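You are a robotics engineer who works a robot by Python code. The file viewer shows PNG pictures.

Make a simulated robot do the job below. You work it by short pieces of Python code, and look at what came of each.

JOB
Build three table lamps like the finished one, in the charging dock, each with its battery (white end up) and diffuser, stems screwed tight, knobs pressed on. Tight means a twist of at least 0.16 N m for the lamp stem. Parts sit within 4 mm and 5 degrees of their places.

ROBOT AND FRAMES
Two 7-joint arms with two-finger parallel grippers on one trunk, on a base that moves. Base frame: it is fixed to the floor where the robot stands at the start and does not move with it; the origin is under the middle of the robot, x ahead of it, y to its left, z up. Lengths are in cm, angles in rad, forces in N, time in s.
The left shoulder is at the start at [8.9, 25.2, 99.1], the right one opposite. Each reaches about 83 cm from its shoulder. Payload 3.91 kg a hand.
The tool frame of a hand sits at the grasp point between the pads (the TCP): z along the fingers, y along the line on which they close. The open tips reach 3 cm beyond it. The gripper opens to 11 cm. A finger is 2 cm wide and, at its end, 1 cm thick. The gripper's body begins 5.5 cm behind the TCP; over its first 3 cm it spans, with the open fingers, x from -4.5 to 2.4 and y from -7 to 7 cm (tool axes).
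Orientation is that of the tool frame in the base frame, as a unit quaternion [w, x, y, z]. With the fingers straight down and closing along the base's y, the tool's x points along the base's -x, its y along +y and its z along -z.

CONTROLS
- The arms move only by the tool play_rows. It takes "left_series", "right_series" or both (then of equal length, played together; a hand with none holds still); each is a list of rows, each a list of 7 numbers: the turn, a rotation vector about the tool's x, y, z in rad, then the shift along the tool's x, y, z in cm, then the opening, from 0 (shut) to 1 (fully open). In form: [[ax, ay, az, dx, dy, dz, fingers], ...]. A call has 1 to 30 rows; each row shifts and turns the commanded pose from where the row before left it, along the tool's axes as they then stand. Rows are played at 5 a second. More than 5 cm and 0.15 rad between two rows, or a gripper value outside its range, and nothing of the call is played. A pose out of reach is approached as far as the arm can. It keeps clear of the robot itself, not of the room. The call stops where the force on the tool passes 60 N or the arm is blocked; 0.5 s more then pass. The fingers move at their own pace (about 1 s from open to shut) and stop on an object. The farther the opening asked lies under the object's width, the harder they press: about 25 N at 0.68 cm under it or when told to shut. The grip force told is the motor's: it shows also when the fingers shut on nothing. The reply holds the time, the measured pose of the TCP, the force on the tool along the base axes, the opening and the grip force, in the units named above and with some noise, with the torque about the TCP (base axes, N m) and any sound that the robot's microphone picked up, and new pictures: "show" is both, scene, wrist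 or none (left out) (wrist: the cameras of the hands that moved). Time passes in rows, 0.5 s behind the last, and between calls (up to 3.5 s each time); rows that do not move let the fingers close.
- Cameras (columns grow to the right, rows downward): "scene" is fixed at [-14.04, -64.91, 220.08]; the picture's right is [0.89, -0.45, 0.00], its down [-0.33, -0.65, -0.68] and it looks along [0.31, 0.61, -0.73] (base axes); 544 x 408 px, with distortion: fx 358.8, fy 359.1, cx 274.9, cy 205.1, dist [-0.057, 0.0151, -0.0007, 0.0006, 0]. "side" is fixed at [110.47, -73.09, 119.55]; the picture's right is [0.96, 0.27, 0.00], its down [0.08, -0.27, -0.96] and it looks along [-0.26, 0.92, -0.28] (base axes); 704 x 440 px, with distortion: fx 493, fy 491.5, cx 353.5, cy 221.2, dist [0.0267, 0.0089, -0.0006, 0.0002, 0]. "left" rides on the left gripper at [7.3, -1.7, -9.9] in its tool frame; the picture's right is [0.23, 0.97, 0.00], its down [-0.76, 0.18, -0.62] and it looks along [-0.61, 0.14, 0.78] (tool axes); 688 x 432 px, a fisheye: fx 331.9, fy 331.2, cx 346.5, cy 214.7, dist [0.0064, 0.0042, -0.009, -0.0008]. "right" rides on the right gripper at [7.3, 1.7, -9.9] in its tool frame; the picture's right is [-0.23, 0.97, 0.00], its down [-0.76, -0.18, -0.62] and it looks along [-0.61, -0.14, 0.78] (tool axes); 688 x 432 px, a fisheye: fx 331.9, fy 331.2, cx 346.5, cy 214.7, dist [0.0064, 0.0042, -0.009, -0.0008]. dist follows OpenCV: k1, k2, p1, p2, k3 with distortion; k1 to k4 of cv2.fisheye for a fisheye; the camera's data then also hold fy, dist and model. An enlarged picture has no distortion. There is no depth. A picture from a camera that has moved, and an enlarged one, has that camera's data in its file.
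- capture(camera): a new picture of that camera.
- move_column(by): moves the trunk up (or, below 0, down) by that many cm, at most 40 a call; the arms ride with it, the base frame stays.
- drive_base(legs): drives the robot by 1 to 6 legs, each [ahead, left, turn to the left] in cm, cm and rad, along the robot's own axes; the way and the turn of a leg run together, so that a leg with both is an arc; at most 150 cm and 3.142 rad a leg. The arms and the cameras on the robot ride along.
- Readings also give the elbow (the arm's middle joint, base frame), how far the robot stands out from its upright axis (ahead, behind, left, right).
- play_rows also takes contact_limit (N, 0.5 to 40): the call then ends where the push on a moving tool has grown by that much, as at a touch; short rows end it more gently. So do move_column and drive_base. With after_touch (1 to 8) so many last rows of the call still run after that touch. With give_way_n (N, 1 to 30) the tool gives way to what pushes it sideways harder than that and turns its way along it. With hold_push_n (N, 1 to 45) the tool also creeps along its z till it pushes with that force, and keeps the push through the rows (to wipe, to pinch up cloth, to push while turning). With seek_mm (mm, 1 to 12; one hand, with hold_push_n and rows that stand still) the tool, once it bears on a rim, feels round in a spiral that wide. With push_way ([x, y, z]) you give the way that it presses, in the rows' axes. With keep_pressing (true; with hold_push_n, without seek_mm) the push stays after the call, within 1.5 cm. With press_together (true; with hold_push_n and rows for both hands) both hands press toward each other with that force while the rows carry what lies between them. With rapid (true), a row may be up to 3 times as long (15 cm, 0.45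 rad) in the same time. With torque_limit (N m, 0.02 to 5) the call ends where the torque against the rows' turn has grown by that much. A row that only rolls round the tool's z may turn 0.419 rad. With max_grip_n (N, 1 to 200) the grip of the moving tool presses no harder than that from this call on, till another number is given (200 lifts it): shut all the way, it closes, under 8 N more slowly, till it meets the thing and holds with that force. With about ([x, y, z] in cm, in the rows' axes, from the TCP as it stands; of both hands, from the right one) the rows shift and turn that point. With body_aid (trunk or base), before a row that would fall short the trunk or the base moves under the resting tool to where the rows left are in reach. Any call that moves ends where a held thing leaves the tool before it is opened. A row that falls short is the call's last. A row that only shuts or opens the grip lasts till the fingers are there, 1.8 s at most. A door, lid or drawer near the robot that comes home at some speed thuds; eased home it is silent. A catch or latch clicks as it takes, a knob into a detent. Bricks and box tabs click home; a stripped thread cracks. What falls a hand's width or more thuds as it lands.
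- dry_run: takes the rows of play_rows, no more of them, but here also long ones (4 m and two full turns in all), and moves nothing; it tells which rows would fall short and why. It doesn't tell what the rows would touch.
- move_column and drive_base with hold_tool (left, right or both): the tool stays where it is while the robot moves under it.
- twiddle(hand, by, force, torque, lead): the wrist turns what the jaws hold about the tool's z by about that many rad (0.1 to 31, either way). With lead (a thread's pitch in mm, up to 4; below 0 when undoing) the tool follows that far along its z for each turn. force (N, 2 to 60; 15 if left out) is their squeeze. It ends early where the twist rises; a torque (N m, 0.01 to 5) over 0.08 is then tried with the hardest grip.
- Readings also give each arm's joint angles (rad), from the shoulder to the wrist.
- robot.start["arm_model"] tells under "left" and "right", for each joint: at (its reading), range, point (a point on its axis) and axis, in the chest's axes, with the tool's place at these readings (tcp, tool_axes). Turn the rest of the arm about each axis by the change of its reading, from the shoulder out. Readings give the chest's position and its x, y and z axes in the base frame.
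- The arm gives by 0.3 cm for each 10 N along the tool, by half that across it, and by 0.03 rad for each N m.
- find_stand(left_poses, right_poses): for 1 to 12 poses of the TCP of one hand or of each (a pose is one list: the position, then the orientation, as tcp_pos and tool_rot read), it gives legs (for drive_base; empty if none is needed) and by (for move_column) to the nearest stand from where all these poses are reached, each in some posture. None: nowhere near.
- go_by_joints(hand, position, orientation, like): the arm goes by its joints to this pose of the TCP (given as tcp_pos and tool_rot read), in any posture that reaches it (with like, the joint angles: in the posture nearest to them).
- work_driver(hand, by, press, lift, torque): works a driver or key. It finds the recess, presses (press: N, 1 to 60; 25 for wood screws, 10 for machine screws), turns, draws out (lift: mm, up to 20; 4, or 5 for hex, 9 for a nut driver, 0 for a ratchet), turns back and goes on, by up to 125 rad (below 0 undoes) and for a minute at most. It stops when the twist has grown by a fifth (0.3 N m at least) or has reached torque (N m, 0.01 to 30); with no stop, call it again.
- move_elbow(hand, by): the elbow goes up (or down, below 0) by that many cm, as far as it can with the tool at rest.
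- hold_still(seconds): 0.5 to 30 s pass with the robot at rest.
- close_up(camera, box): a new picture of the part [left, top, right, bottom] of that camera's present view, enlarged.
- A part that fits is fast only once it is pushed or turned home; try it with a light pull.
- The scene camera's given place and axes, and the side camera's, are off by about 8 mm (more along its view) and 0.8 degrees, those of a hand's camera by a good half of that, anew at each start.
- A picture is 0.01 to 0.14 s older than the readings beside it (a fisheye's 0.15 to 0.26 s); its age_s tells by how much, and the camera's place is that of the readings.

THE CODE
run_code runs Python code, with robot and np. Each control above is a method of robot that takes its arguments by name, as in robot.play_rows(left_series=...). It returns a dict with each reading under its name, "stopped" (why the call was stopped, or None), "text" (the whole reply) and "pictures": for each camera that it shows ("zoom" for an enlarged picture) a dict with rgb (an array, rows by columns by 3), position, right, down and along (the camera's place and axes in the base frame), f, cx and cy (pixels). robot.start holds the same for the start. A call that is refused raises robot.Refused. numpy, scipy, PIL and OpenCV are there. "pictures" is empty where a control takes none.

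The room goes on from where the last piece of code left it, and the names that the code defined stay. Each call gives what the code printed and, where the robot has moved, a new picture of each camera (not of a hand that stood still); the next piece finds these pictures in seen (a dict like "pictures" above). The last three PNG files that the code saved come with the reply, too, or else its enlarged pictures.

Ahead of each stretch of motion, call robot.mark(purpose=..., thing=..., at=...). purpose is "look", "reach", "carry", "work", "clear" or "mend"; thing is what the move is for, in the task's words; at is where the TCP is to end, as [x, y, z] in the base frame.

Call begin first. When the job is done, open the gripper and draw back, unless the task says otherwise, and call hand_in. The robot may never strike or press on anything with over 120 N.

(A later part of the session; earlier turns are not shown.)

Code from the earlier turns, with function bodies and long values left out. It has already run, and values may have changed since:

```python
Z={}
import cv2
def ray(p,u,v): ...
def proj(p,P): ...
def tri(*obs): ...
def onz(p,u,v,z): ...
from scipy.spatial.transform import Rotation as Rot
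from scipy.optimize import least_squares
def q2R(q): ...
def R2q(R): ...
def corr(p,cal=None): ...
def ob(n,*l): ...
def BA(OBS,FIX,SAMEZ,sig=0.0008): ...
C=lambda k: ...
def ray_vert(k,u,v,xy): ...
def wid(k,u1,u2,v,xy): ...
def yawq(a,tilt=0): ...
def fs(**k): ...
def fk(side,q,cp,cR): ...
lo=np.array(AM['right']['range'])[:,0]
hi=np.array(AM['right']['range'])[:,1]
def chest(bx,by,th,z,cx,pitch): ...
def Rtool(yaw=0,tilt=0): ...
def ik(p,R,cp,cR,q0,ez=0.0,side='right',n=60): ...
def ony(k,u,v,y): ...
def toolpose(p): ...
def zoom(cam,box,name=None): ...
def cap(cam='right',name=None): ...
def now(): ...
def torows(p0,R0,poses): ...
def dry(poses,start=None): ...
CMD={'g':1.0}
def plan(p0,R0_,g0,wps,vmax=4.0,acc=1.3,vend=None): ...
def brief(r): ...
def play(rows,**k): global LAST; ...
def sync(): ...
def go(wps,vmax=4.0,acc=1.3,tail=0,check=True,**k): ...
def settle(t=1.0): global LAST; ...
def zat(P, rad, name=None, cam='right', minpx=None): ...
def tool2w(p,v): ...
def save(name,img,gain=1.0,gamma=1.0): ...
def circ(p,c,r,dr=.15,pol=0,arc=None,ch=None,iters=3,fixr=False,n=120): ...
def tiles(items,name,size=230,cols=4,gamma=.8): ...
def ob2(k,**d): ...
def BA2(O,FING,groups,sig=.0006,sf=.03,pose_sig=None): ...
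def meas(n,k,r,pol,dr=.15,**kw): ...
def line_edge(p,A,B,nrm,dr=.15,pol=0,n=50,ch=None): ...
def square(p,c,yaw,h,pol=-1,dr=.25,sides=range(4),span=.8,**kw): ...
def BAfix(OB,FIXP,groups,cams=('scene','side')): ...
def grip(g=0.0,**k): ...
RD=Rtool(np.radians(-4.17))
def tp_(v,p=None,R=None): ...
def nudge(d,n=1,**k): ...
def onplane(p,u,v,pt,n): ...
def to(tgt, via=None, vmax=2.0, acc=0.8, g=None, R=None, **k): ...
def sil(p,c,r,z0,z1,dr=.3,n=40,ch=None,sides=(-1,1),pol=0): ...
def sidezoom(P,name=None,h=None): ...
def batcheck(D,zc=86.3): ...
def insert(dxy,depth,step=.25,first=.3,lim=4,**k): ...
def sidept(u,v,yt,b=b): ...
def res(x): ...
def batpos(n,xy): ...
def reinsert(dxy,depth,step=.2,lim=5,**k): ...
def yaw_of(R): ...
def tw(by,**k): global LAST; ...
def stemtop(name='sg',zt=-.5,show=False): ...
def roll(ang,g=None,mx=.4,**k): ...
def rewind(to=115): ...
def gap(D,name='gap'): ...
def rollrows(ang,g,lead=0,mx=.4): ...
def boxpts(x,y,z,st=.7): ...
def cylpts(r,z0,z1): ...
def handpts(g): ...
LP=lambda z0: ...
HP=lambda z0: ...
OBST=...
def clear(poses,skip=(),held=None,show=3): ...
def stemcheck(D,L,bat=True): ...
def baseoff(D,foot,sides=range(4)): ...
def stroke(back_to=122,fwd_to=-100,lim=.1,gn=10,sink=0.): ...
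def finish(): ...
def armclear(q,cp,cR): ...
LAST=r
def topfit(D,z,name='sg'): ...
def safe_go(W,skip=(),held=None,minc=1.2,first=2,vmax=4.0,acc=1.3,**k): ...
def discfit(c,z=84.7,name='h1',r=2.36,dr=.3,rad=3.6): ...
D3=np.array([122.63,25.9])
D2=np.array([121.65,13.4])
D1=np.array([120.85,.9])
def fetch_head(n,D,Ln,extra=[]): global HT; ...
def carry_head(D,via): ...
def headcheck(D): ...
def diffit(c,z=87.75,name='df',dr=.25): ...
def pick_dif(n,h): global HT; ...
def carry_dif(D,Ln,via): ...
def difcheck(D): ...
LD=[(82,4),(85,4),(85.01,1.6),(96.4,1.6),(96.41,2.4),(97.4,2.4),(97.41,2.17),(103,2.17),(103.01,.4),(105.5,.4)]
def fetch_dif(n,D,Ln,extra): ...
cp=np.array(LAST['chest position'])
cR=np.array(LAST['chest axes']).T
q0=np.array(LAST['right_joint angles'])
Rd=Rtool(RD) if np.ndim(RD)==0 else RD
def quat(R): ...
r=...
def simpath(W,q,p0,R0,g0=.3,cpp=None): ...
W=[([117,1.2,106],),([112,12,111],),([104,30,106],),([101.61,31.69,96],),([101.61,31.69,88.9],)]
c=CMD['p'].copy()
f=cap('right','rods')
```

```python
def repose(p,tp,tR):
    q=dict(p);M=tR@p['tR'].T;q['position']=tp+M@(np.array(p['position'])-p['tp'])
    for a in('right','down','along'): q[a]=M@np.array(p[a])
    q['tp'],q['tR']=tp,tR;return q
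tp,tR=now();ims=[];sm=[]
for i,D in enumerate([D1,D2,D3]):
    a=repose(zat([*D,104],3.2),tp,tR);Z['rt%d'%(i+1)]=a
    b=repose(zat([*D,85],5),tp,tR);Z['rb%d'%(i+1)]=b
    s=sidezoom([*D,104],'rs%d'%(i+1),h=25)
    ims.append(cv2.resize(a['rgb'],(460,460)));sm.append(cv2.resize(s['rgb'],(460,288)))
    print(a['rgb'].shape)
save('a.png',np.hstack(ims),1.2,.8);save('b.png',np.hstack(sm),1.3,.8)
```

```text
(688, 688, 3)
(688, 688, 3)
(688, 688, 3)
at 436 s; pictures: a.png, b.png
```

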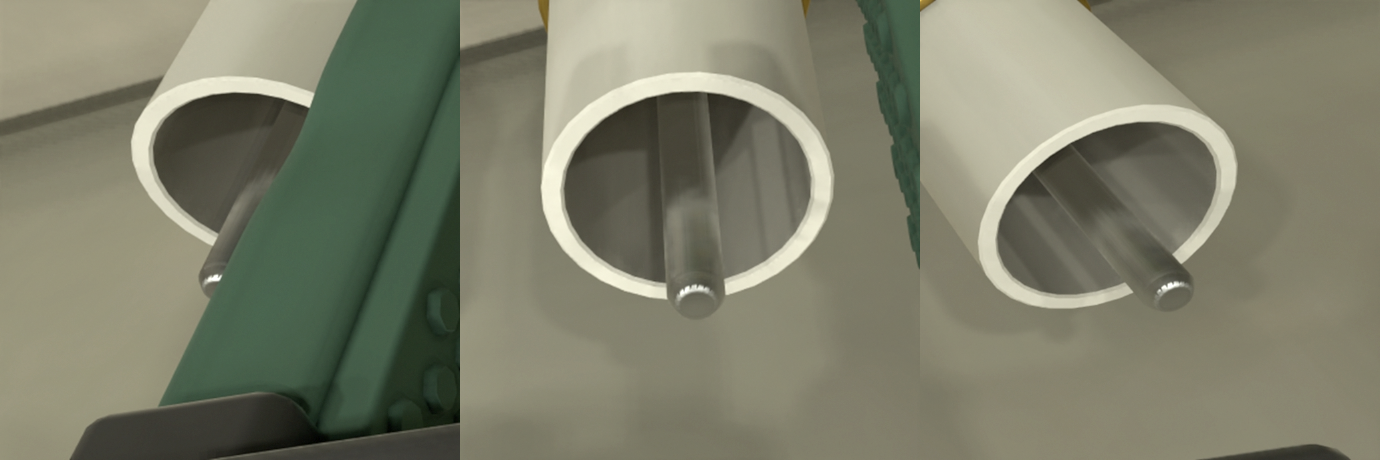

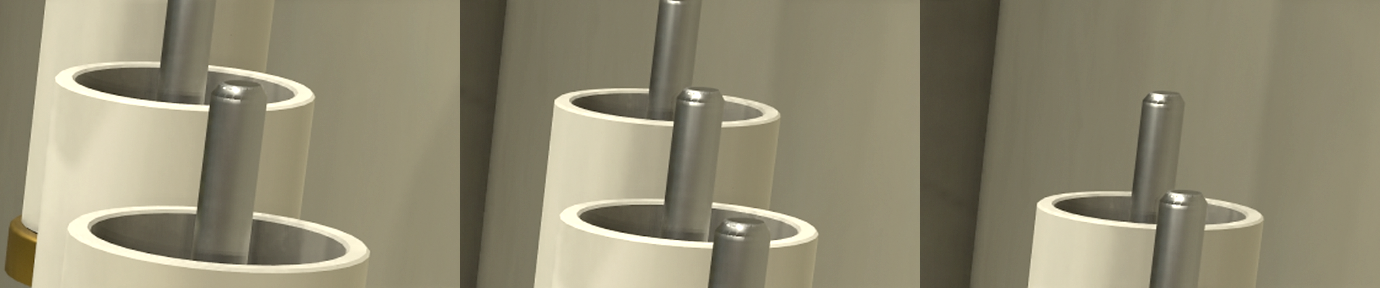

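```python
k=688/460;ROD={};RIM={};BASE={};it=[]
for i,(D,uv) in enumerate(zip([D1,D2,D3],[(217,287),(236,305),(254,297)]),1):
    a=Z['rt%d'%i];ROD[i]=onz(corr(a),uv[0]*k,uv[1]*k,105.45)
    f=circ(a,[*D,103.0],1.88,dr=.3,pol=1,arc=(170,330) if i==1 else None);RIM[i]=f;it.append((a,f,'rim%d'%i))
    f2=circ(a,f['c'],2.165,dr=.12,pol=-1,arc=(170,330) if i==1 else None)
    s=Z['rs%d'%i];sp=sil(s,ROD[i][:2],.4,103.6,105.1,dr=.35,ch=[-1,-1,2.2],pol=-1);it.append((s,sp,'rod%d'%i))
    print(i,'rod',ROD[i],'rim in',f['c'],round(f['r'],3),round(f['frac'],2),'out',f2['c'],round(f2['r'],3),'side off',sp['off'],sp['n'],round(sp['r'],3),round(sp['frac'],2))
tiles(it,'t.png',cols=6)
save('a.png',np.hstack([cv2.resize(Z['rb%d'%i]['rgb'],(460,460)) for i in(1,2,3)]),1.2,.8)
```

```text
1 rod [120.85   0.94 105.45] rim in [120.86   0.9  103.  ] 1.817 0.82 out [120.87   0.9  103.  ] 2.154 side off [0.04 0.07] [ 0.99 -0.14] 0.397 0.71
2 rod [121.78  13.41 105.45] rim in [121.79  13.4  103.  ] 1.82 0.9 out [121.79  13.4  103.  ] 2.148 side off [-0.08 -0.03] [ 0.99 -0.13] 0.401 0.78
3 rod [122.82  25.98 105.45] rim in [122.81  26.04 103.  ] 1.821 0.92 out [122.81  26.05 103.  ] 2.15 side off [-0.05 -0.04] [ 0.99 -0.13] 0.393 0.7
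at 436 s; pictures: t.png, a.png
```

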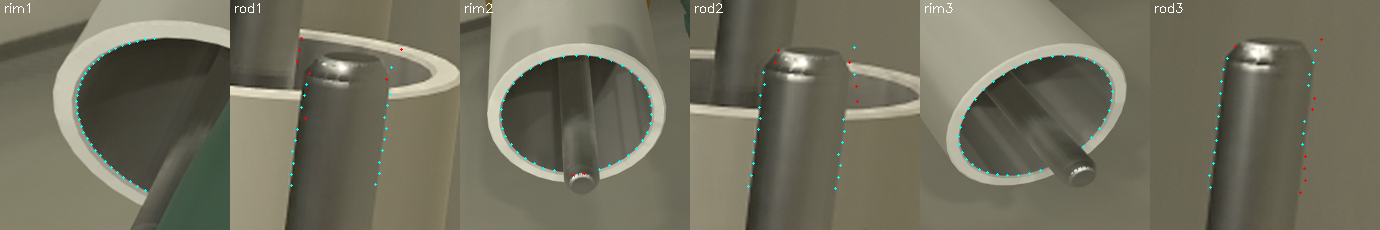

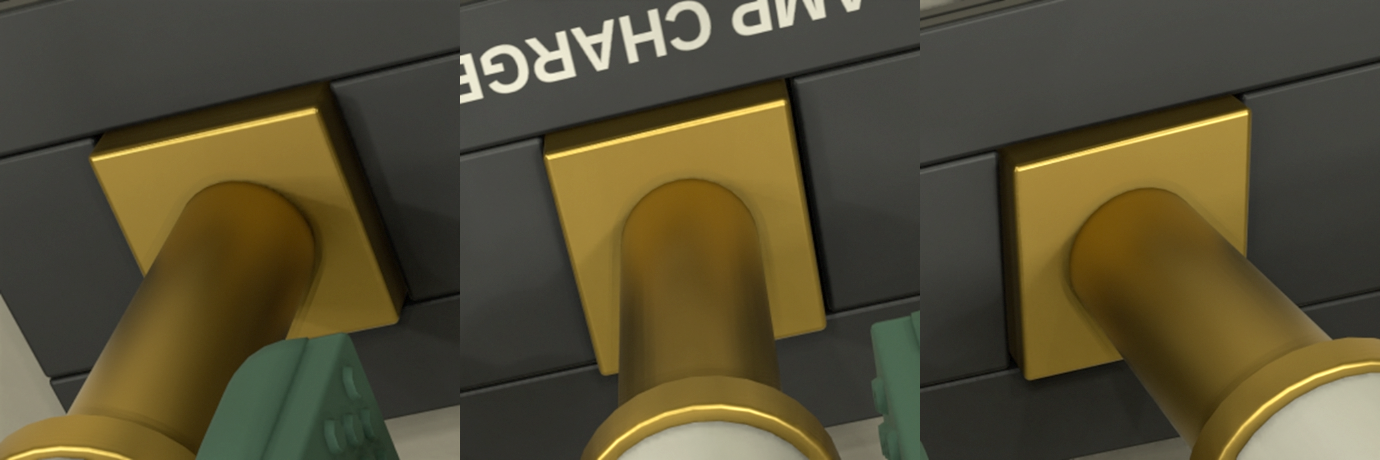

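```python
ROD={1:np.array([120.86,.92]),2:np.array([121.78,13.41]),3:np.array([122.82,26.01])}
robot.mark(purpose='reach',thing='shade',at=[101.6,31.7,88.9])
safe_go([([109.5,26,110.5],Rd,.4),([103,31.5,105],Rd,.35),([101.6,31.7,99.5],Rd,.34)],skip=())
settle(.5)
q=np.array(LAST['right_joint angles']);cp=np.array(LAST['chest position']);cR=np.array(LAST['chest axes']).T
print(armclear(q,cp,cR))
```

```text
clear [('lamp', 5.5, [102, 32, 100]), ('L2', 8.7, [112, 20, 112]), ('L3', 8.9, [112, 20, 112]), ('wall', 14.0, [112, 20, 112])]
rows 11 arm clear 6.3
t 438.1 tcp [101.67, 31.8, 99.59] F [0.2, 0.5, -0.5] T [0.01, 0.02, -0.01] w 3.75 gf 0.1 elb [99.42, 1.19, 121.77] q [1.492, 1.311, -1.422, 1.7, 1.485, -1.466, 1.674] chest [41.76, 8.96, 125.0]
   >> right joints allow a turn about the tool's z of: [1.222, -4.538]
at [101.55  31.79  99.47] err [-0.05  0.09 -0.03] rot err [-0.01 -0.06 -0.07] F [0.3, 1.0, -0.1] w 3.75
(6.4, array([ 99.33,   1.08, 122.  ]))
at 439 s; pictures: scene, right, side
```

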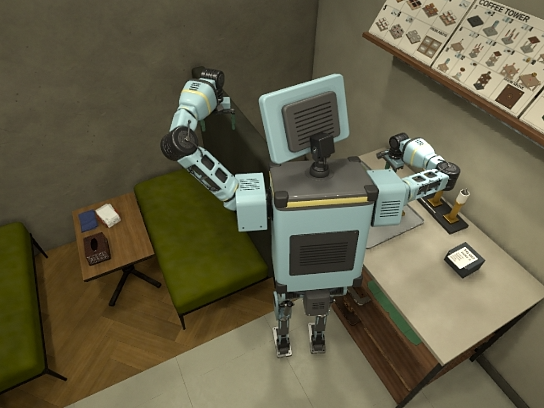

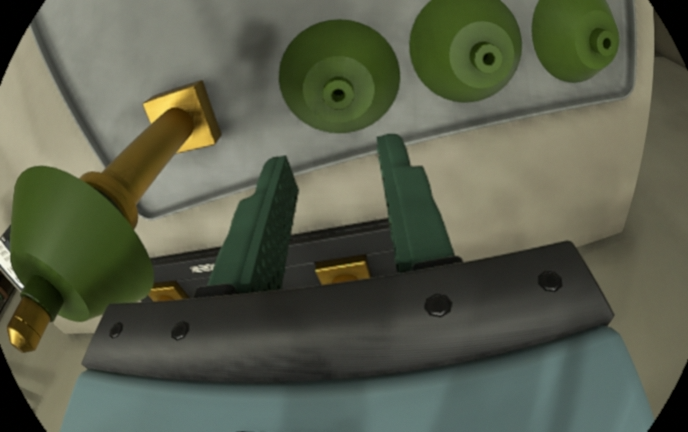

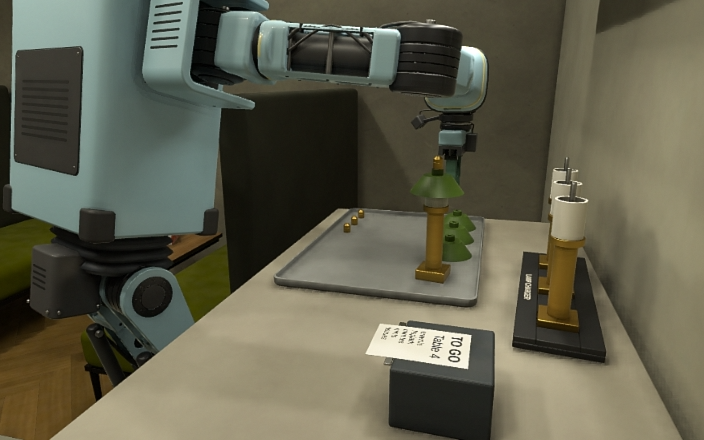

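```python
tp,tR=now();it=[];SH={}
for i in (1,2,3):
    c=OBST['sh%d'%i][0];a=repose(zat([*c,85.5],3.5),tp,tR);Z['sh%d'%i]=a
    f=circ(a,[*c,86.6],.5,dr=.3,pol=1);f2=circ(a,f['c'],1.08,dr=.2,pol=0);it+=[(a,f,'hole'),(a,f2,'hub')];SH[i]=f['c']
    print(i,f['c'],round(f['r'],3),round(f['frac'],2),f2['c'],round(f2['r'],3),round(f2['frac'],2))
tiles(it,'t.png',cols=6)
save('a.png',Z['sh1']['rgb'],1.5,.8)
s=sidezoom([101.6,31.7,85],'x',h=25);save('b.png',s['rgb'],1.5,.8)
for ez in (.15,.25,.4):
    q1,e,er,pts=ik(tp,Rd,cp,cR,q,ez=ez,n=100);print(np.round(q1,2),np.round(pts[3],1))
    simpath([([101.6,31.7,88.9],)],q1,tp,Rd)
```

```text
1 [101.56  31.69  86.6 ] 0.492 0.78 [101.56  31.71  86.6 ] 1.071 0.88
2 [101.47  42.67  86.6 ] 0.486 0.77 [101.46  42.67  86.6 ] 1.072 0.79
3 [101.36  53.64  86.6 ] 0.474 1.0 [101.36  53.63  86.6 ] 1.08 0.68
[ 2.02  1.28 -2.07  1.7   1.61 -1.31  1.67] [ 99.4   2.  126.2]
end elb [ 99.3   5.2 123.6] q [ 1.8   1.18 -2.14  1.58  1.58 -1.03  1.67] min clear 1.4 e 0.0
[ 2.28  1.21 -2.42  1.7   1.71 -1.2   1.66] [ 99.1   3.  129.3]
end elb [ 99.    7.1 126.4] q [ 2.01  1.11 -2.45  1.58  1.7  -0.91  1.66] min clear 2.6 e 0.0
[ 2.37  1.17 -2.56  1.7   1.76 -1.14  1.65] [ 98.8   3.6 130.8]
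end elb [ 98.8   7.9 127.4] q [ 2.07  1.07 -2.55  1.58  1.75 -0.87  1.65] min clear 3.0 e 0.0
at 439 s; pictures: t.png, a.png, b.png
```

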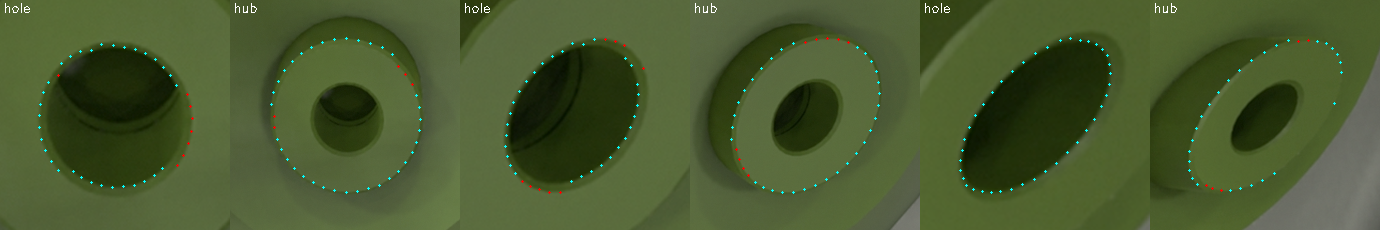

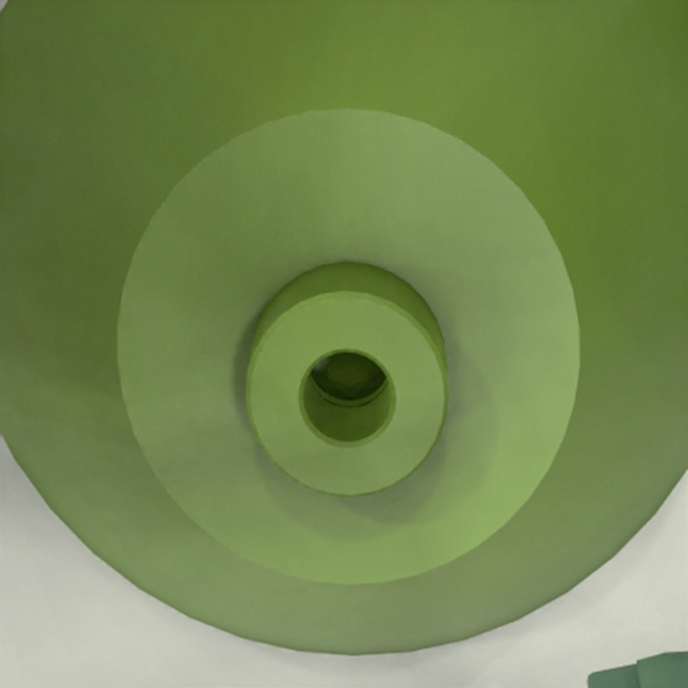

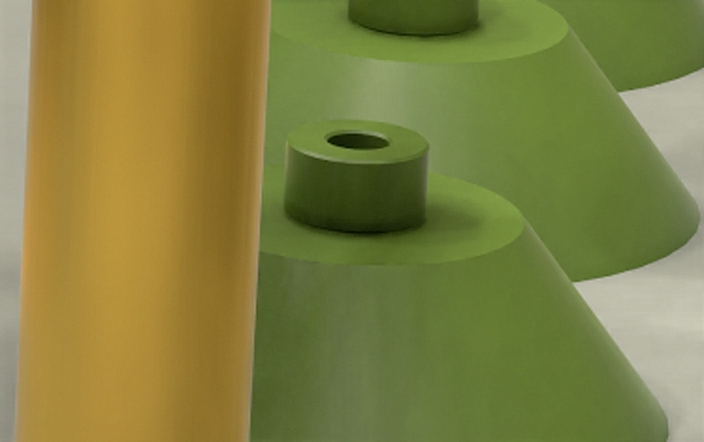

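```python
robot.mark(purpose='reach',thing='shade',at=[101.6,31.7,88.9])
LAST=robot.move_elbow(hand='right',by=9);brief(LAST)
q=np.array(LAST['right_joint angles']);cp=np.array(LAST['chest position']);cR=np.array(LAST['chest axes']).T
print(armclear(q,cp,cR));p,R=now();print(p,CMD['p'],np.degrees(Rot.from_matrix(R@Rd.T).as_rotvec()))
simpath([([101.6,31.7,88.9],)],q,p,Rd)
```

```text
t 440.9 tcp [101.63, 31.77, 99.59] F [0.9, 0.0, 1.0] T [0.0, -0.03, 0.04] w 3.75 gf 0.0 elb [99.01, 3.5, 130.58] q [2.367, 1.18, -2.546, 1.702, 1.751, -1.147, 1.658] chest [41.76, 8.92, 125.02]
(9.6, array([ 98.85,   3.38, 130.69]))
[101.5   31.77  99.47] [101.6  31.7  99.5] [ 0.05 -0.06 -0.08]
end elb [ 98.8   7.9 127.4] q [ 2.06  1.07 -2.55  1.58  1.75 -0.87  1.65] min clear 3.0 e 0.0
at 441 s; pictures: scene, side
```

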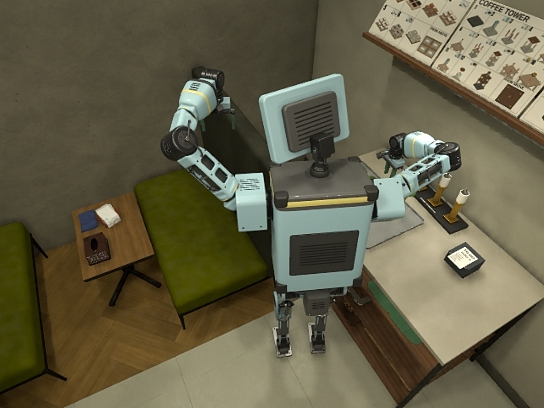

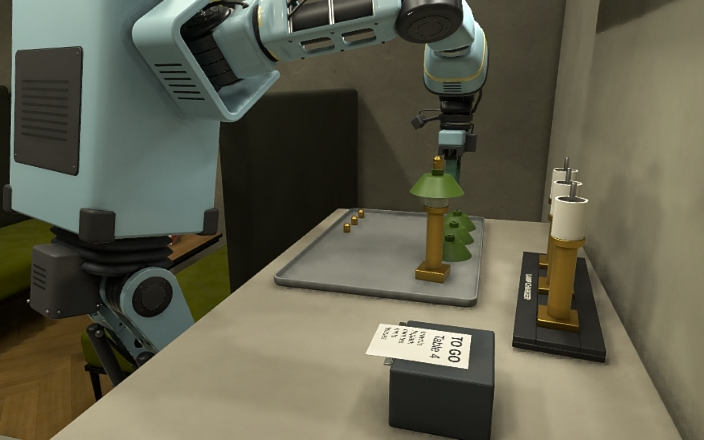

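```python
def st():
    global q,cp,cR
    q=np.array(LAST['right_joint angles']);cp=np.array(LAST['chest position']);cR=np.array(LAST['chest axes']).T
    print('arm',armclear(q,cp,cR))
safe_go([([101.6,31.68,91.0],Rd,.33)],vmax=2.5,acc=.9,skip=('sh1',))
p,R=settle(.5);st()
s=sidezoom([101.6,31.7,87],'x',h=25);save('b.png',s['rgb'],1.5,.8)
s=sidezoom([101.6,22,108],'x2',h=60);save('c.png',s['rgb'],1.5,.8)
a=zat([101.56,31.7,86.6],3.5,'y');f=circ(a,[101.56,31.7,86.6],1.075,dr=.25);print(f['c'],f['r'],f['frac'],'in tool',R.T@(f['c']-p));save('a.png',a['rgb'],1.5,.8)
```

```text
clear [('lamp', 2.6, [102, 32, 91]), ('sh2', 5.8, [102, 32, 91]), ('wall', 24.9, [102, 32, 91])]
rows 7 arm clear 4.2
t 442.8 tcp [101.67, 31.61, 91.09] F [0.1, 0.2, 0.1] T [0.0, -0.01, 0.03] w 3.68 gf 0.1 elb [99.28, 4.62, 124.74] q [1.883, 1.201, -2.19, 1.607, 1.599, -1.066, 1.672] chest [41.71, 8.98, 125.07]
   >> right joints allow a turn about the tool's z of: [1.222, -4.538]
at [101.68  31.61  90.92] err [ 0.08 -0.07 -0.08] rot err [-0.06 -0.03 -0.24] F [0.0, -0.5, 0.1] w 3.68
arm (2.7, array([ 99.27,   4.65, 124.72]))
[101.59  31.7   86.6 ] 1.0977876057938474 0.8166666666666667 in tool [0.11 0.09 4.32]
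at 443 s; pictures: scene, right, side, b.png, c.png, a.png
```

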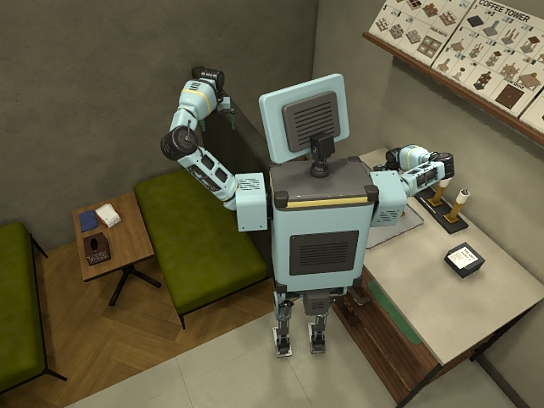

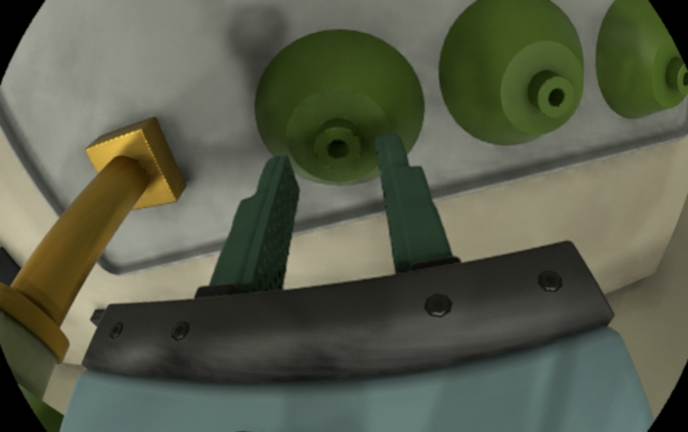

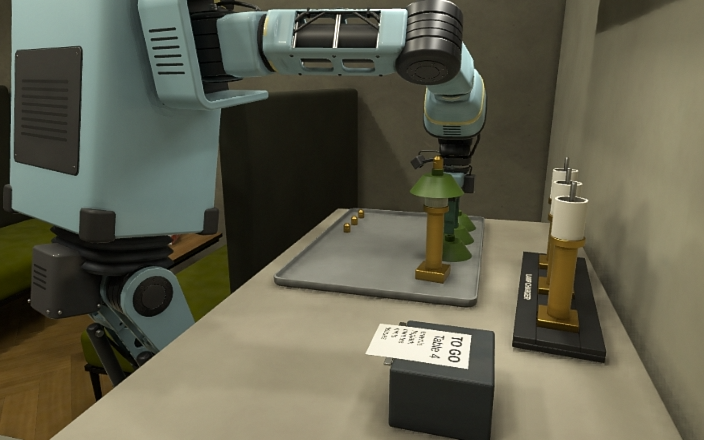

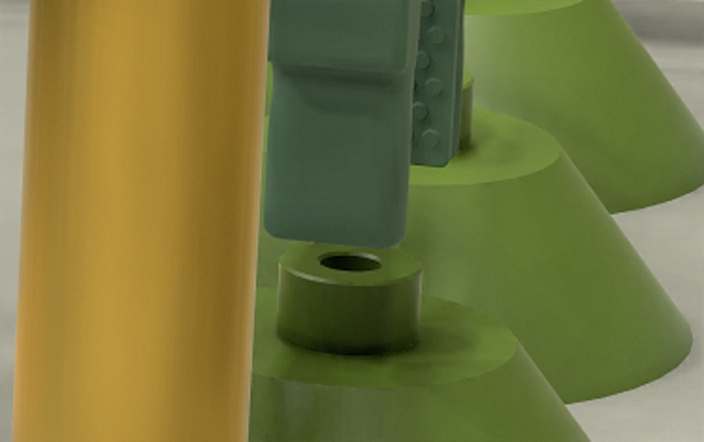

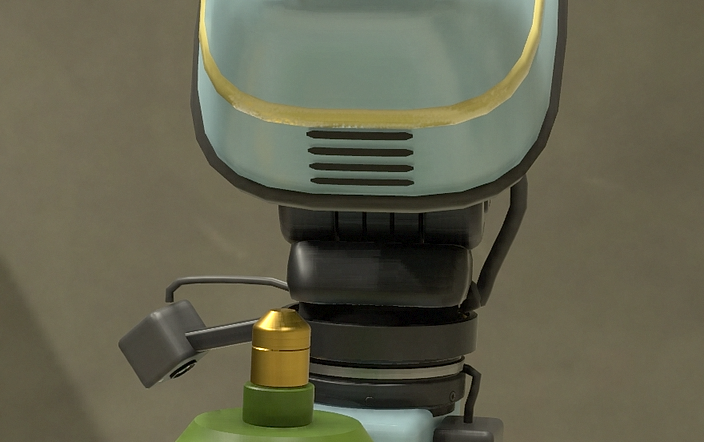

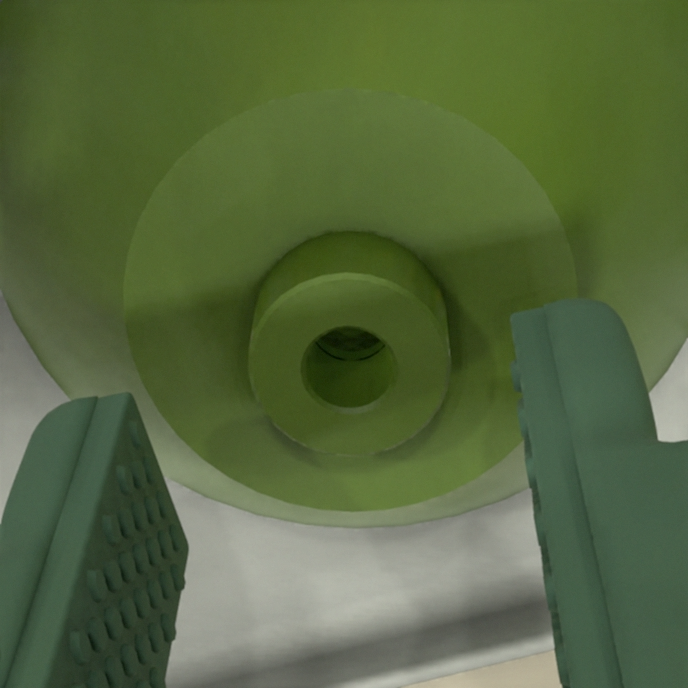

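```python
c=CMD['p'].copy()
ps=[(c+[-.05,.06,-.7],Rd,.31),(c+[-.08,.08,-1.4],Rd,.29),(c+[-.08,.08,-1.9],Rd,.28)]
r=play(torows(c,CMD['R'],ps),contact_limit=5);CMD['p']=ps[-1][0];CMD['g']=.28;st()
if not r['stopped']:
    grip(0,max_grip_n=25);st()
p,R=now();print(p)
s=sidezoom([101.6,31.7,86],'x',h=25);save('b.png',s['rgb'],1.5,.8)
s=sidezoom([101.6,22,108],'x2',h=60);save('c.png',s['rgb'],1.5,.8)
a=zat([101.56,31.7,86.6],3.5,'y');f=circ(a,[101.56,31.7,86.6],.5,dr=.25,pol=1);print(f['c'],f['r'],f['frac'],'in tool',R.T@(f['c']-p));save('a.png',a['rgb'],1.5,.8)
```

```text
t 444.6 tcp [101.54, 31.74, 88.88] F [-0.5, 1.0, -0.1] T [-0.05, -0.01, 0.02] w 3.07 gf 0.1 elb [99.3, 5.56, 124.04] q [1.831, 1.173, -2.19, 1.576, 1.599, -1.019, 1.674] chest [41.71, 8.98, 125.07]
   >> right joints allow a turn about the tool's z of: [1.222, -4.538]
arm (1.7, array([ 99.18,   5.56, 124.07]))
t 445.2 tcp [101.54, 31.74, 88.88] F [0.4, 0.7, 0.4] T [-0.03, 0.03, -0.02] w 2.04 gf 24.9 elb [99.25, 5.28, 124.02] q [1.831, 1.173, -2.19, 1.576, 1.599, -1.019, 1.674] chest [41.71, 8.99, 125.07]
   >> right joints allow a turn about the tool's z of: [1.222, -4.538]
arm (1.7, array([ 99.18,   5.57, 124.07]))
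[101.45  31.85  89.06]
[101.55  31.81  86.6 ] 0.48619678077981127 0.7083333333333334 in tool [-0.1  -0.03  2.46]
at 445 s; pictures: scene, right, side, b.png, c.png, a.png
```

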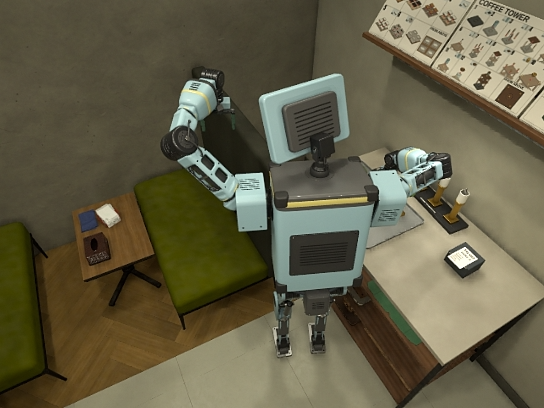

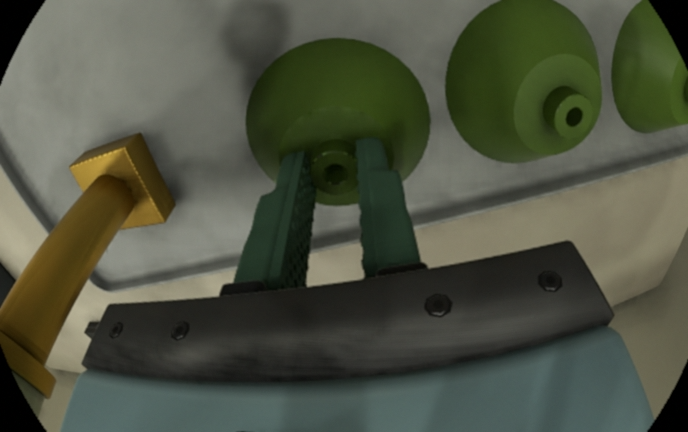

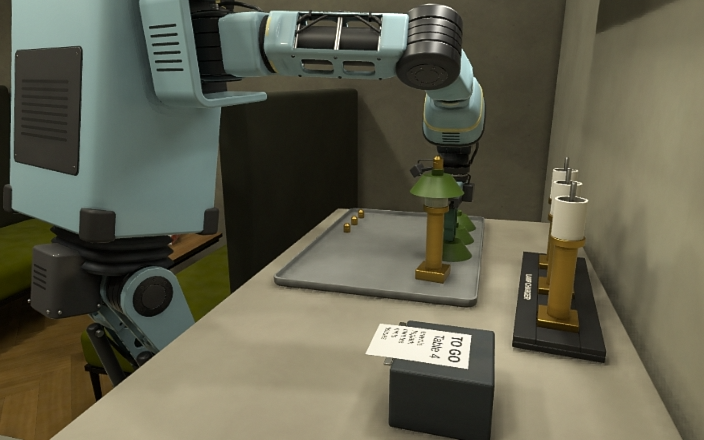

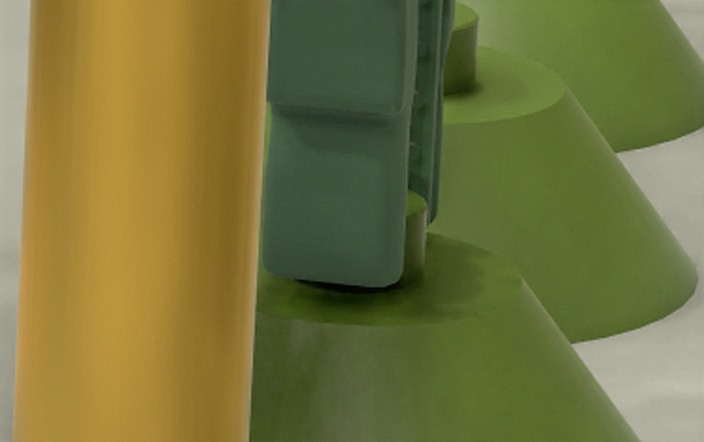

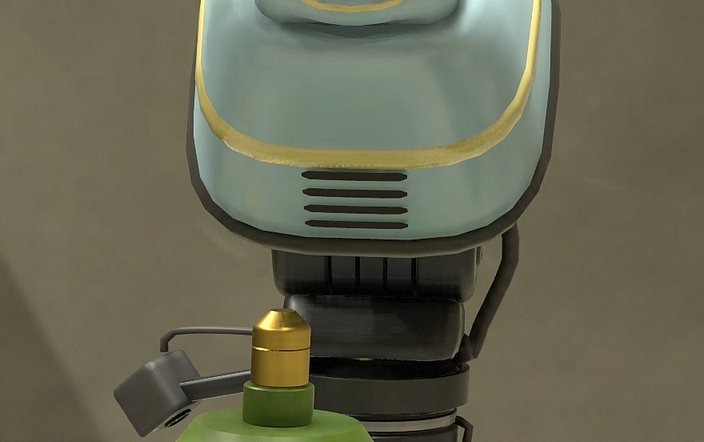

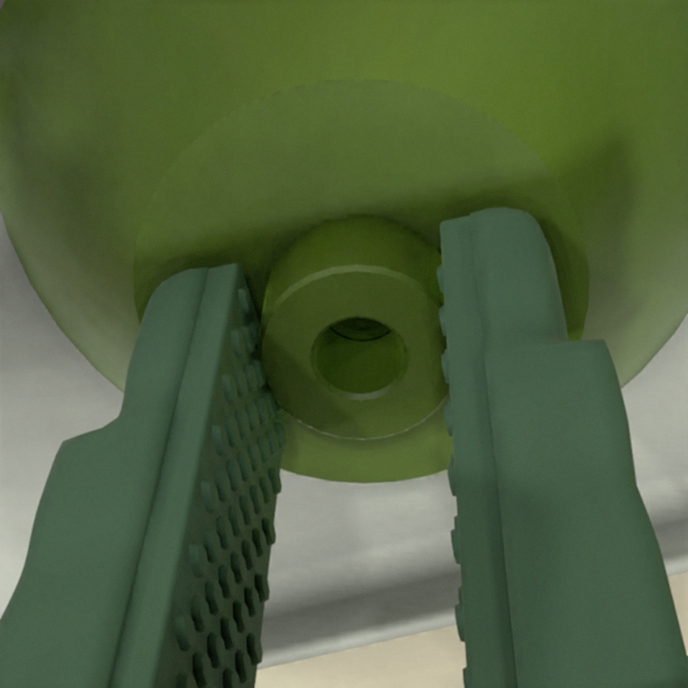

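```python
del OBST['sh1'];HS=np.array([-.07,-.02,2.4])
SHP=np.vstack([cylpts(r_,z_,z_+.01) for r_,z_ in [(5,6.8),(4.4,6.0),(3.8,5.2),(3.2,4.35),(2.6,3.5)]])
robot.mark(purpose='carry',thing='shade',at=[122.8,26.0,106.8])
t=np.array([*ROD[3],0])-Rd@[HS[0],HS[1],0]
c=CMD['p'].copy()
W=[(c+[.1,0,4],Rd,0),([103,31.8,103],Rd,0),([110,29.8,113],Rd,0),([118,27.2,114.6],Rd,0),(t+[0,0,113.4],Rd,0),(t+[0,0,109.9],Rd,0)]
ps=plan(CMD['p'],CMD['R'],0,W,3.6,1.0);print(np.round([p_[0] for p_ in ps],1))
clear(ps[2:],held=(.19,SHP),show=5)
```

```text
[[101.5  31.8  89.7]
 [101.6  31.8  91.3]
 [101.7  31.8  93.8]
 [102.   31.8  97.1]
 [102.5  31.8 100.4]
 [103.2  31.8 103.7]
 [104.5  31.5 106.8]
 [106.2  31.  109.6]
 [108.4  30.3 112. ]
 [111.2  29.4 113.4]
 [114.3  28.4 114.2]
 [117.4  27.4 114.6]
 [120.7  26.5 114.3]
 [122.8  26.  113.2]
 [122.8  26.  111.4]
 [122.8  26.  110.3]
 [122.8  26.  109.9]]
clear [('L3', 1.2, [123, 26, 110]), ('lamp', 2.7, [102, 32, 94]), ('sh2', 3.6, [102, 32, 94]), ('wall', 3.8, [123, 26, 110]), ('L2', 5.5, [123, 26, 110])]
at 445 s; pictures: none, as the robot has not moved
```

```python
r=go(W,vmax=3.6,acc=1.0);p,R=settle(.5);st()
f=cap('right','hov');
s=sidezoom([*ROD[3],103.5],'x',h=38);save('b.png',s['rgb'],1.4,.8)
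a=zat(p+R@HS+[0,0,-2],6.5,'y');save('a.png',a['rgb'],1.5,.8)
```

```text
t 448.9 tcp [122.74, 26.04, 109.91] F [0.4, 0.5, -0.5] T [-0.02, -0.02, 0.01] w 2.04 gf 25.1 elb [98.72, 6.4, 127.86] q [2.039, 1.143, -1.939, 0.742, 1.73, -1.58, 0.862] chest [41.73, 9.02, 125.04]
   >> right joints allow a turn about the tool's z of: [2.094, -3.84]
at [122.67  26.05 109.88] err [-0.08  0.01 -0.02] rot err [-0.08 -0.01 -0.26] F [-0.6, -0.4, -1.5] w 2.04
arm (16.8, array([ 98.9 ,   6.56, 128.14]))
at 449 s; pictures: scene, right, side, b.png, a.png
```

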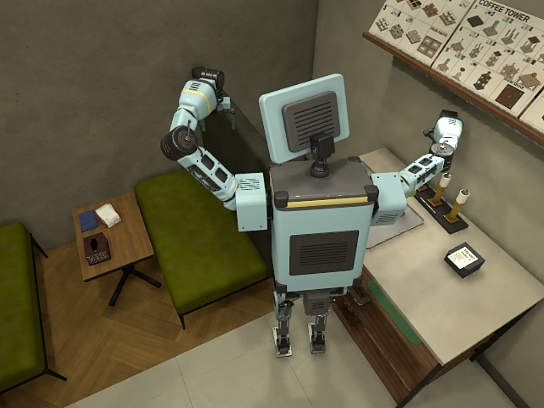

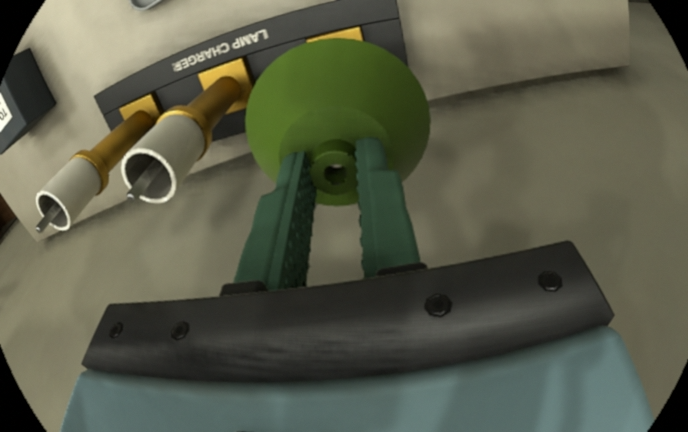

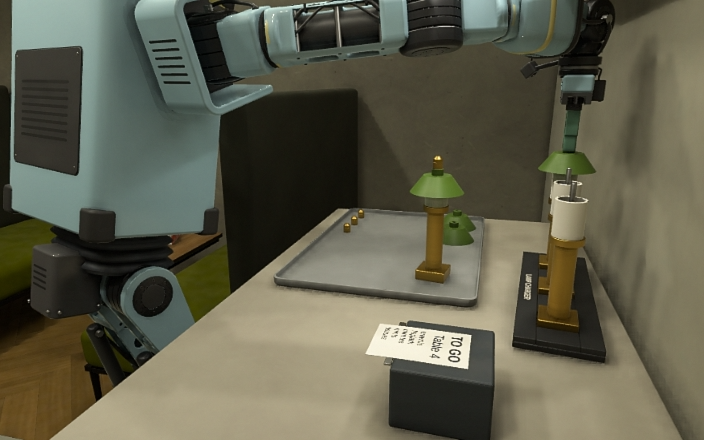

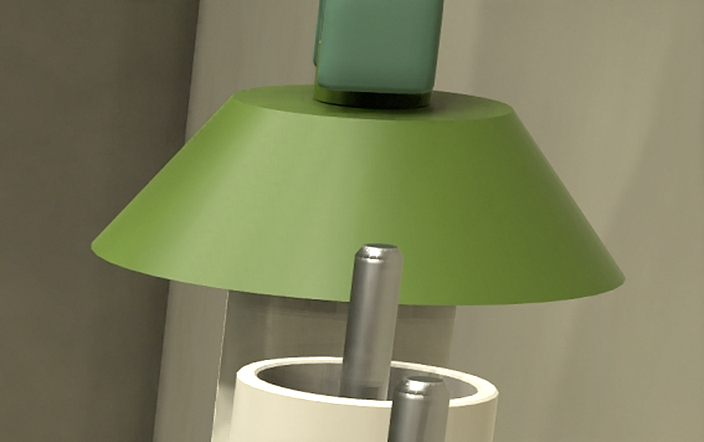

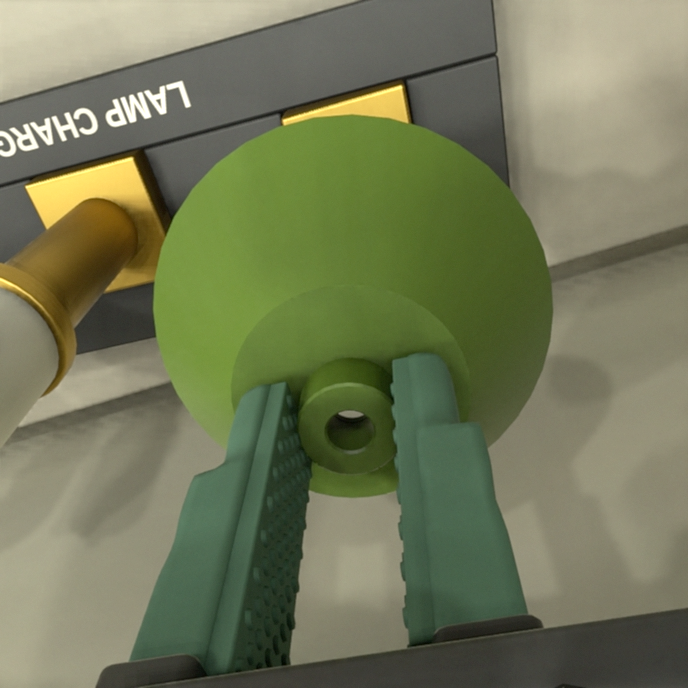

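```python
RIMC={1:np.array([120.865,.9]),2:np.array([121.79,13.4]),3:np.array([122.81,26.045])}
def cone_side(s,c,zb,dr=.4):
    # sideways place of the shade's axis from its two slanted outlines
    qq=corr(s);c=np.array(c[:2],float);v=c-qq['position'][:2];v/=np.linalg.norm(v);nr=np.array([v[1],-v[0],0.]);E=[];K=[]
    for sg in(-1,1):
        e=line_edge(s,np.array([*c,zb+.5])+nr*sg*4.67,np.array([*c,zb+2.9])+nr*sg*2.9,nr*sg,dr,-1,40,[-.3,1,-1]);E+=list(e);K+=[sg]*len(e)
    E=np.array(E);K=np.array(K);y=(E[:,:2]-c)@nr[:2];h=E[:,2]-zb
    f=least_squares(lambda x:y-(x[0]+K*(x[1]-x[2]*h)),[0,5,.74],loss='cauchy',f_scale=.015)
    return dict(off=f.x[0],r0=f.x[1],slope=f.x[2],n=nr[:2],E=proj(qq,E),inl=abs(f.fun)<.03,lat=c@nr[:2]+f.x[0])
def shadecheck(i,nb):
    tp,tR=now();h=tp+tR@HS;it=[];obs={}
    a=repose(zat(h+[0,0,-2],6.5),tp,tR);a2=repose(zat(h,3.2),tp,tR)
    fr=circ(a,h+[0,0,-4.4],5.0,dr=.4,pol=-1,ch=[-.3,1,-1],arc=(60,300));ft=circ(a2,h,.49,dr=.2,pol=1);it+=[(a,fr,'rim'),(a2,ft,'hole')]
    print('tcp',tp,'shade rim',fr['c'],round(fr['r'],3),round(fr['frac'],2),'hole',ft['c'],round(ft['r'],3),round(ft['frac'],2))
    for j in nb:
        b=repose(zat([*RIMC[j],103.5],3.4),tp,tR);f=circ(b,[*RIMC[j],103.0],1.82,dr=.35,pol=1);it.append((b,f,'rim%d'%j));obs[j]=f
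        print(' nb',j,f['c'][:2]-RIMC[j],round(f['r'],3),round(f['frac'],2),'view',(f['c']-corr(b)['position'])[:2]/(corr(b)['position'][2]-103))
    s=sidezoom([*ROD[i],h[2]-4],'x',h=38);cs=cone_side(s,ROD[i],h[2]-4.4-.25);it.append((s,cs,'cone'))
    print(' side: shade off',round(cs['off'],3),'r0',round(cs['r0'],2),round(cs['slope'],3),cs['inl'].mean())
    tiles(it,'t.png',cols=5);return h,fr,ft,obs,cs
out=shadecheck(3,(2,1))
for i in(1,2,3):
    sp=sil(Z['rs%d'%i],ROD[i],.4,103.5,104.9,dr=.2,ch=[-1,-1,2.2],pol=-1);print(i,'rod side off',sp['off'],sp['r'],sp['frac'])
```

```text
tcp [122.67  26.05 109.88] shade rim [122.74  26.   103.08] 5.0 0.93 hole [122.73  26.03 107.48] 0.492 0.78
 nb 2 [-0.21 -0.08] 1.815 0.85 view [ 0.35 -0.93]
 nb 1 [-0.23 -0.1 ] 1.806 0.92 view [ 0.29 -1.7 ]
 side: shade off 0.071 r0 4.92 0.748 0.9875
1 rod side off [0.03 0.05] 0.3947286941753211 0.7948717948717948
2 rod side off [-0.08 -0.03] 0.40079107859677543 0.8051948051948052
3 rod side off [-0.04 -0.04] 0.3922348745814802 0.7875
at 449 s; pictures: t.png
```

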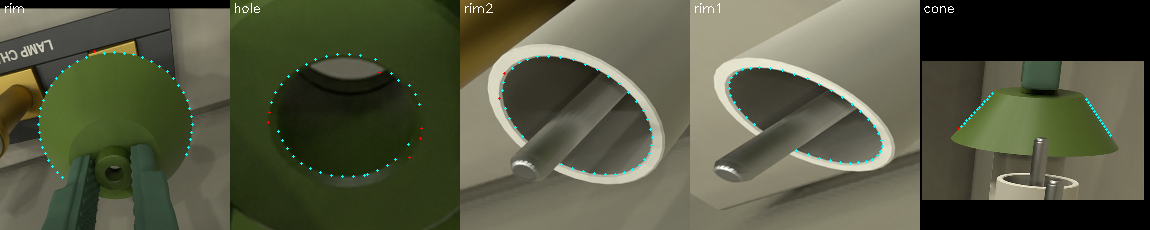

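```python
r=insert([-.09,-.06],3.5,first=.25,step=.25,lim=3)
p,R=now();print(p,'hub top z',p[2]-HS[2],r['stopped'])
s=sidezoom([*ROD[3],102],'x',h=38);save('b.png',s['rgb'],1.4,.8)
a=zat(p+R@HS,3.5,'y');save('a.png',a['rgb'],1.5,.8)
```

```text
t 452.6 tcp [122.6, 26.09, 106.94] F [-0.2, -0.2, 0.0] T [0.01, 0.01, -0.02] w 2.04 gf 24.4 elb [98.78, 6.25, 127.24] q [1.995, 1.154, -1.99, 0.766, 1.78, -1.503, 0.871] chest [41.7, 8.97, 125.09]
   >> right joints allow a turn about the tool's z of: [2.094, -3.84] | stopped in row 14 (right hand): the force on the tool changed by as much as was asked; the commanded pose now lies on the row's line, as far along as the tool got
[122.6   25.96 106.81] hub top z 104.4112242451401 stopped in row 14 (right hand): the force on the tool changed by as much as was asked; the commanded pose now lies on the row's line, as far along as the tool got
at 453 s; pictures: scene, right, side, b.png, a.png
```

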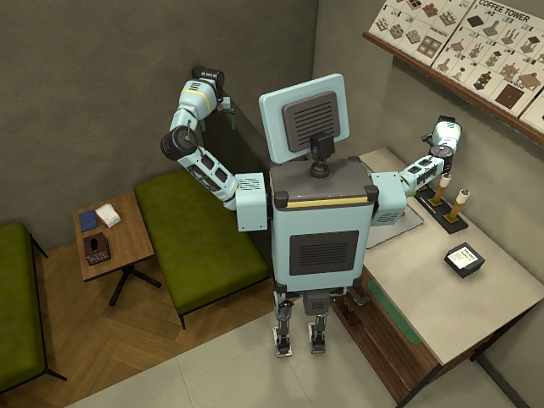

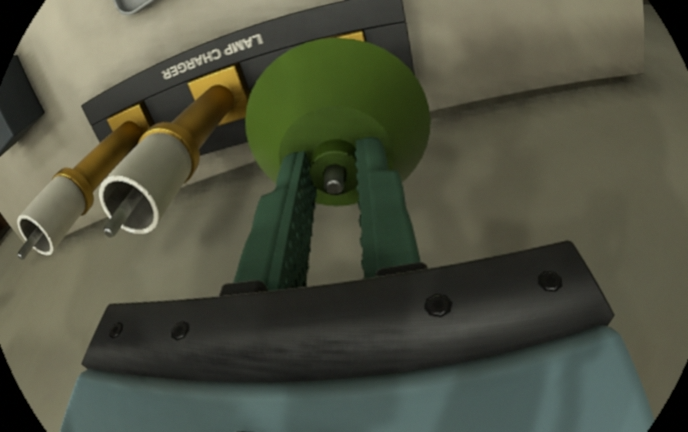

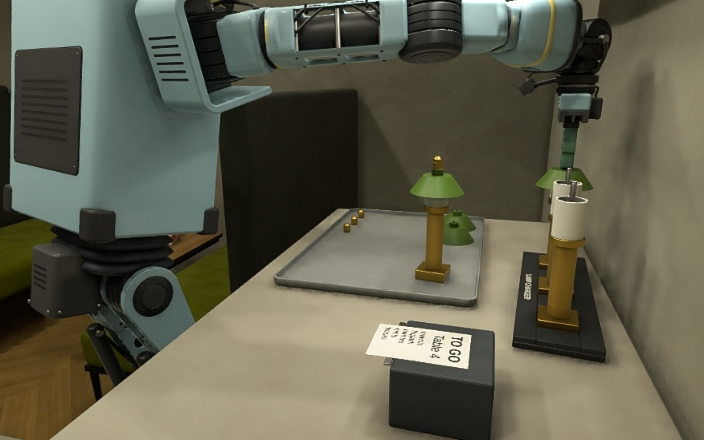

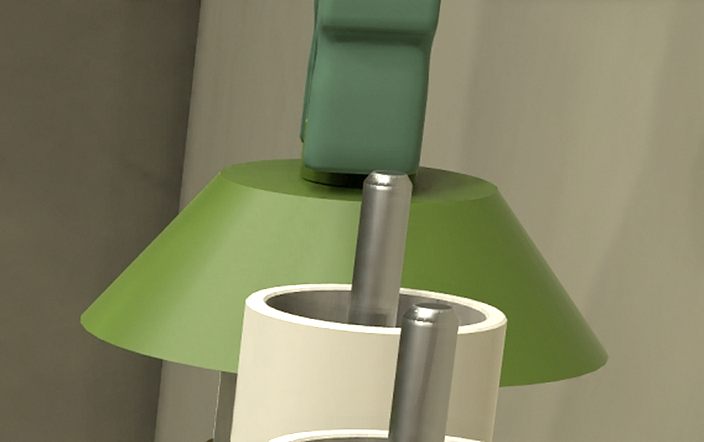

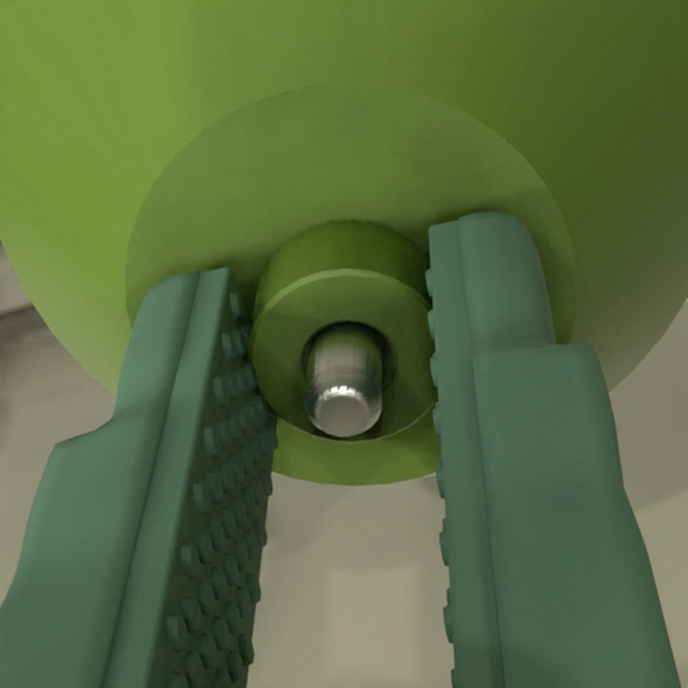

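```python
LS=LD[:7]+[(99.9,2.17),(99.91,5),(103.3,2.6),(103.31,1.1),(104.4,1.1),(104.41,.4),(105.5,.4)]
OBST['L3']=(ROD[3],LS)
robot.mark(purpose='clear',thing='shade',at=[122.6,26,110])
sync();grip(.33);c=CMD['p'].copy()
robot.mark(purpose='reach',thing='shade',at=[101.5,42.7,88.9])
W=[(c+[-.1,0,2.2],Rd,.33),(c+[-4,3,4.2],Rd,.33),([108,38,106],Rd,.33),([102,42.4,97],Rd,.33),([101.5,42.68,91.0],Rd,.33)]
safe_go(W,skip=('sh2',),first=3);p,R=settle(.5);st()
def hubcheck(c):
    p,R=now();a=zat([*c[:2],86.6],3.5,'y');f=circ(a,[*c[:2],86.6],1.085,dr=.3);f2=circ(a,f['c'],.49,dr=.15,pol=1)
    print(f['c'],round(f['r'],3),round(f['frac'],2),f2['c'],round(f2['r'],3),'d',f['c']-p);save('a.png',a['rgb'],1.5,.8)
    s=sidezoom([*c[:2],87],'x',h=25);save('b.png',s['rgb'],1.5,.8);return f['c']-p
d=hubcheck(SH[2])
```

```text
t 453.2 tcp [122.6, 26.09, 106.94] F [-0.1, 0.5, -0.3] T [-0.02, 0.0, -0.02] w 3.64 gf 0.1 elb [98.78, 6.25, 127.24] q [1.995, 1.154, -1.99, 0.766, 1.78, -1.503, 0.871] chest [41.71, 8.97, 125.09]
   >> right joints allow a turn about the tool's z of: [2.094, -3.84]
clear [('L3', 5.1, [117, 30, 111]), ('sh3', 5.8, [102, 43, 91]), ('wall', 9.7, [117, 30, 111])]
rows 14 arm clear 8.0
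t 456.3 tcp [101.45, 42.74, 91.23] F [-0.5, -1.3, 0.3] T [-0.03, 0.01, 0.01] w 3.64 gf 0.1 elb [96.64, 15.34, 122.44] q [1.723, 0.881, -2.005, 1.204, 1.724, -1.136, 1.573] chest [41.7, 8.94, 125.11]
   >> right joints allow a turn about the tool's z of: [1.396, -4.538]
at [101.32  42.79  91.18] err [-0.18  0.11  0.18] rot err [-0.04  0.04  0.3 ] F [-0.1, -1.1, 0.2] w 3.64
arm (8.1, array([ 96.59,  15.07, 122.71]))
[101.38  42.7   86.6 ] 1.095 0.72 [101.38  42.72  86.6 ] 0.495 d [ 0.06 -0.09 -4.58]
at 457 s; pictures: scene, right, side, a.png, b.png
```

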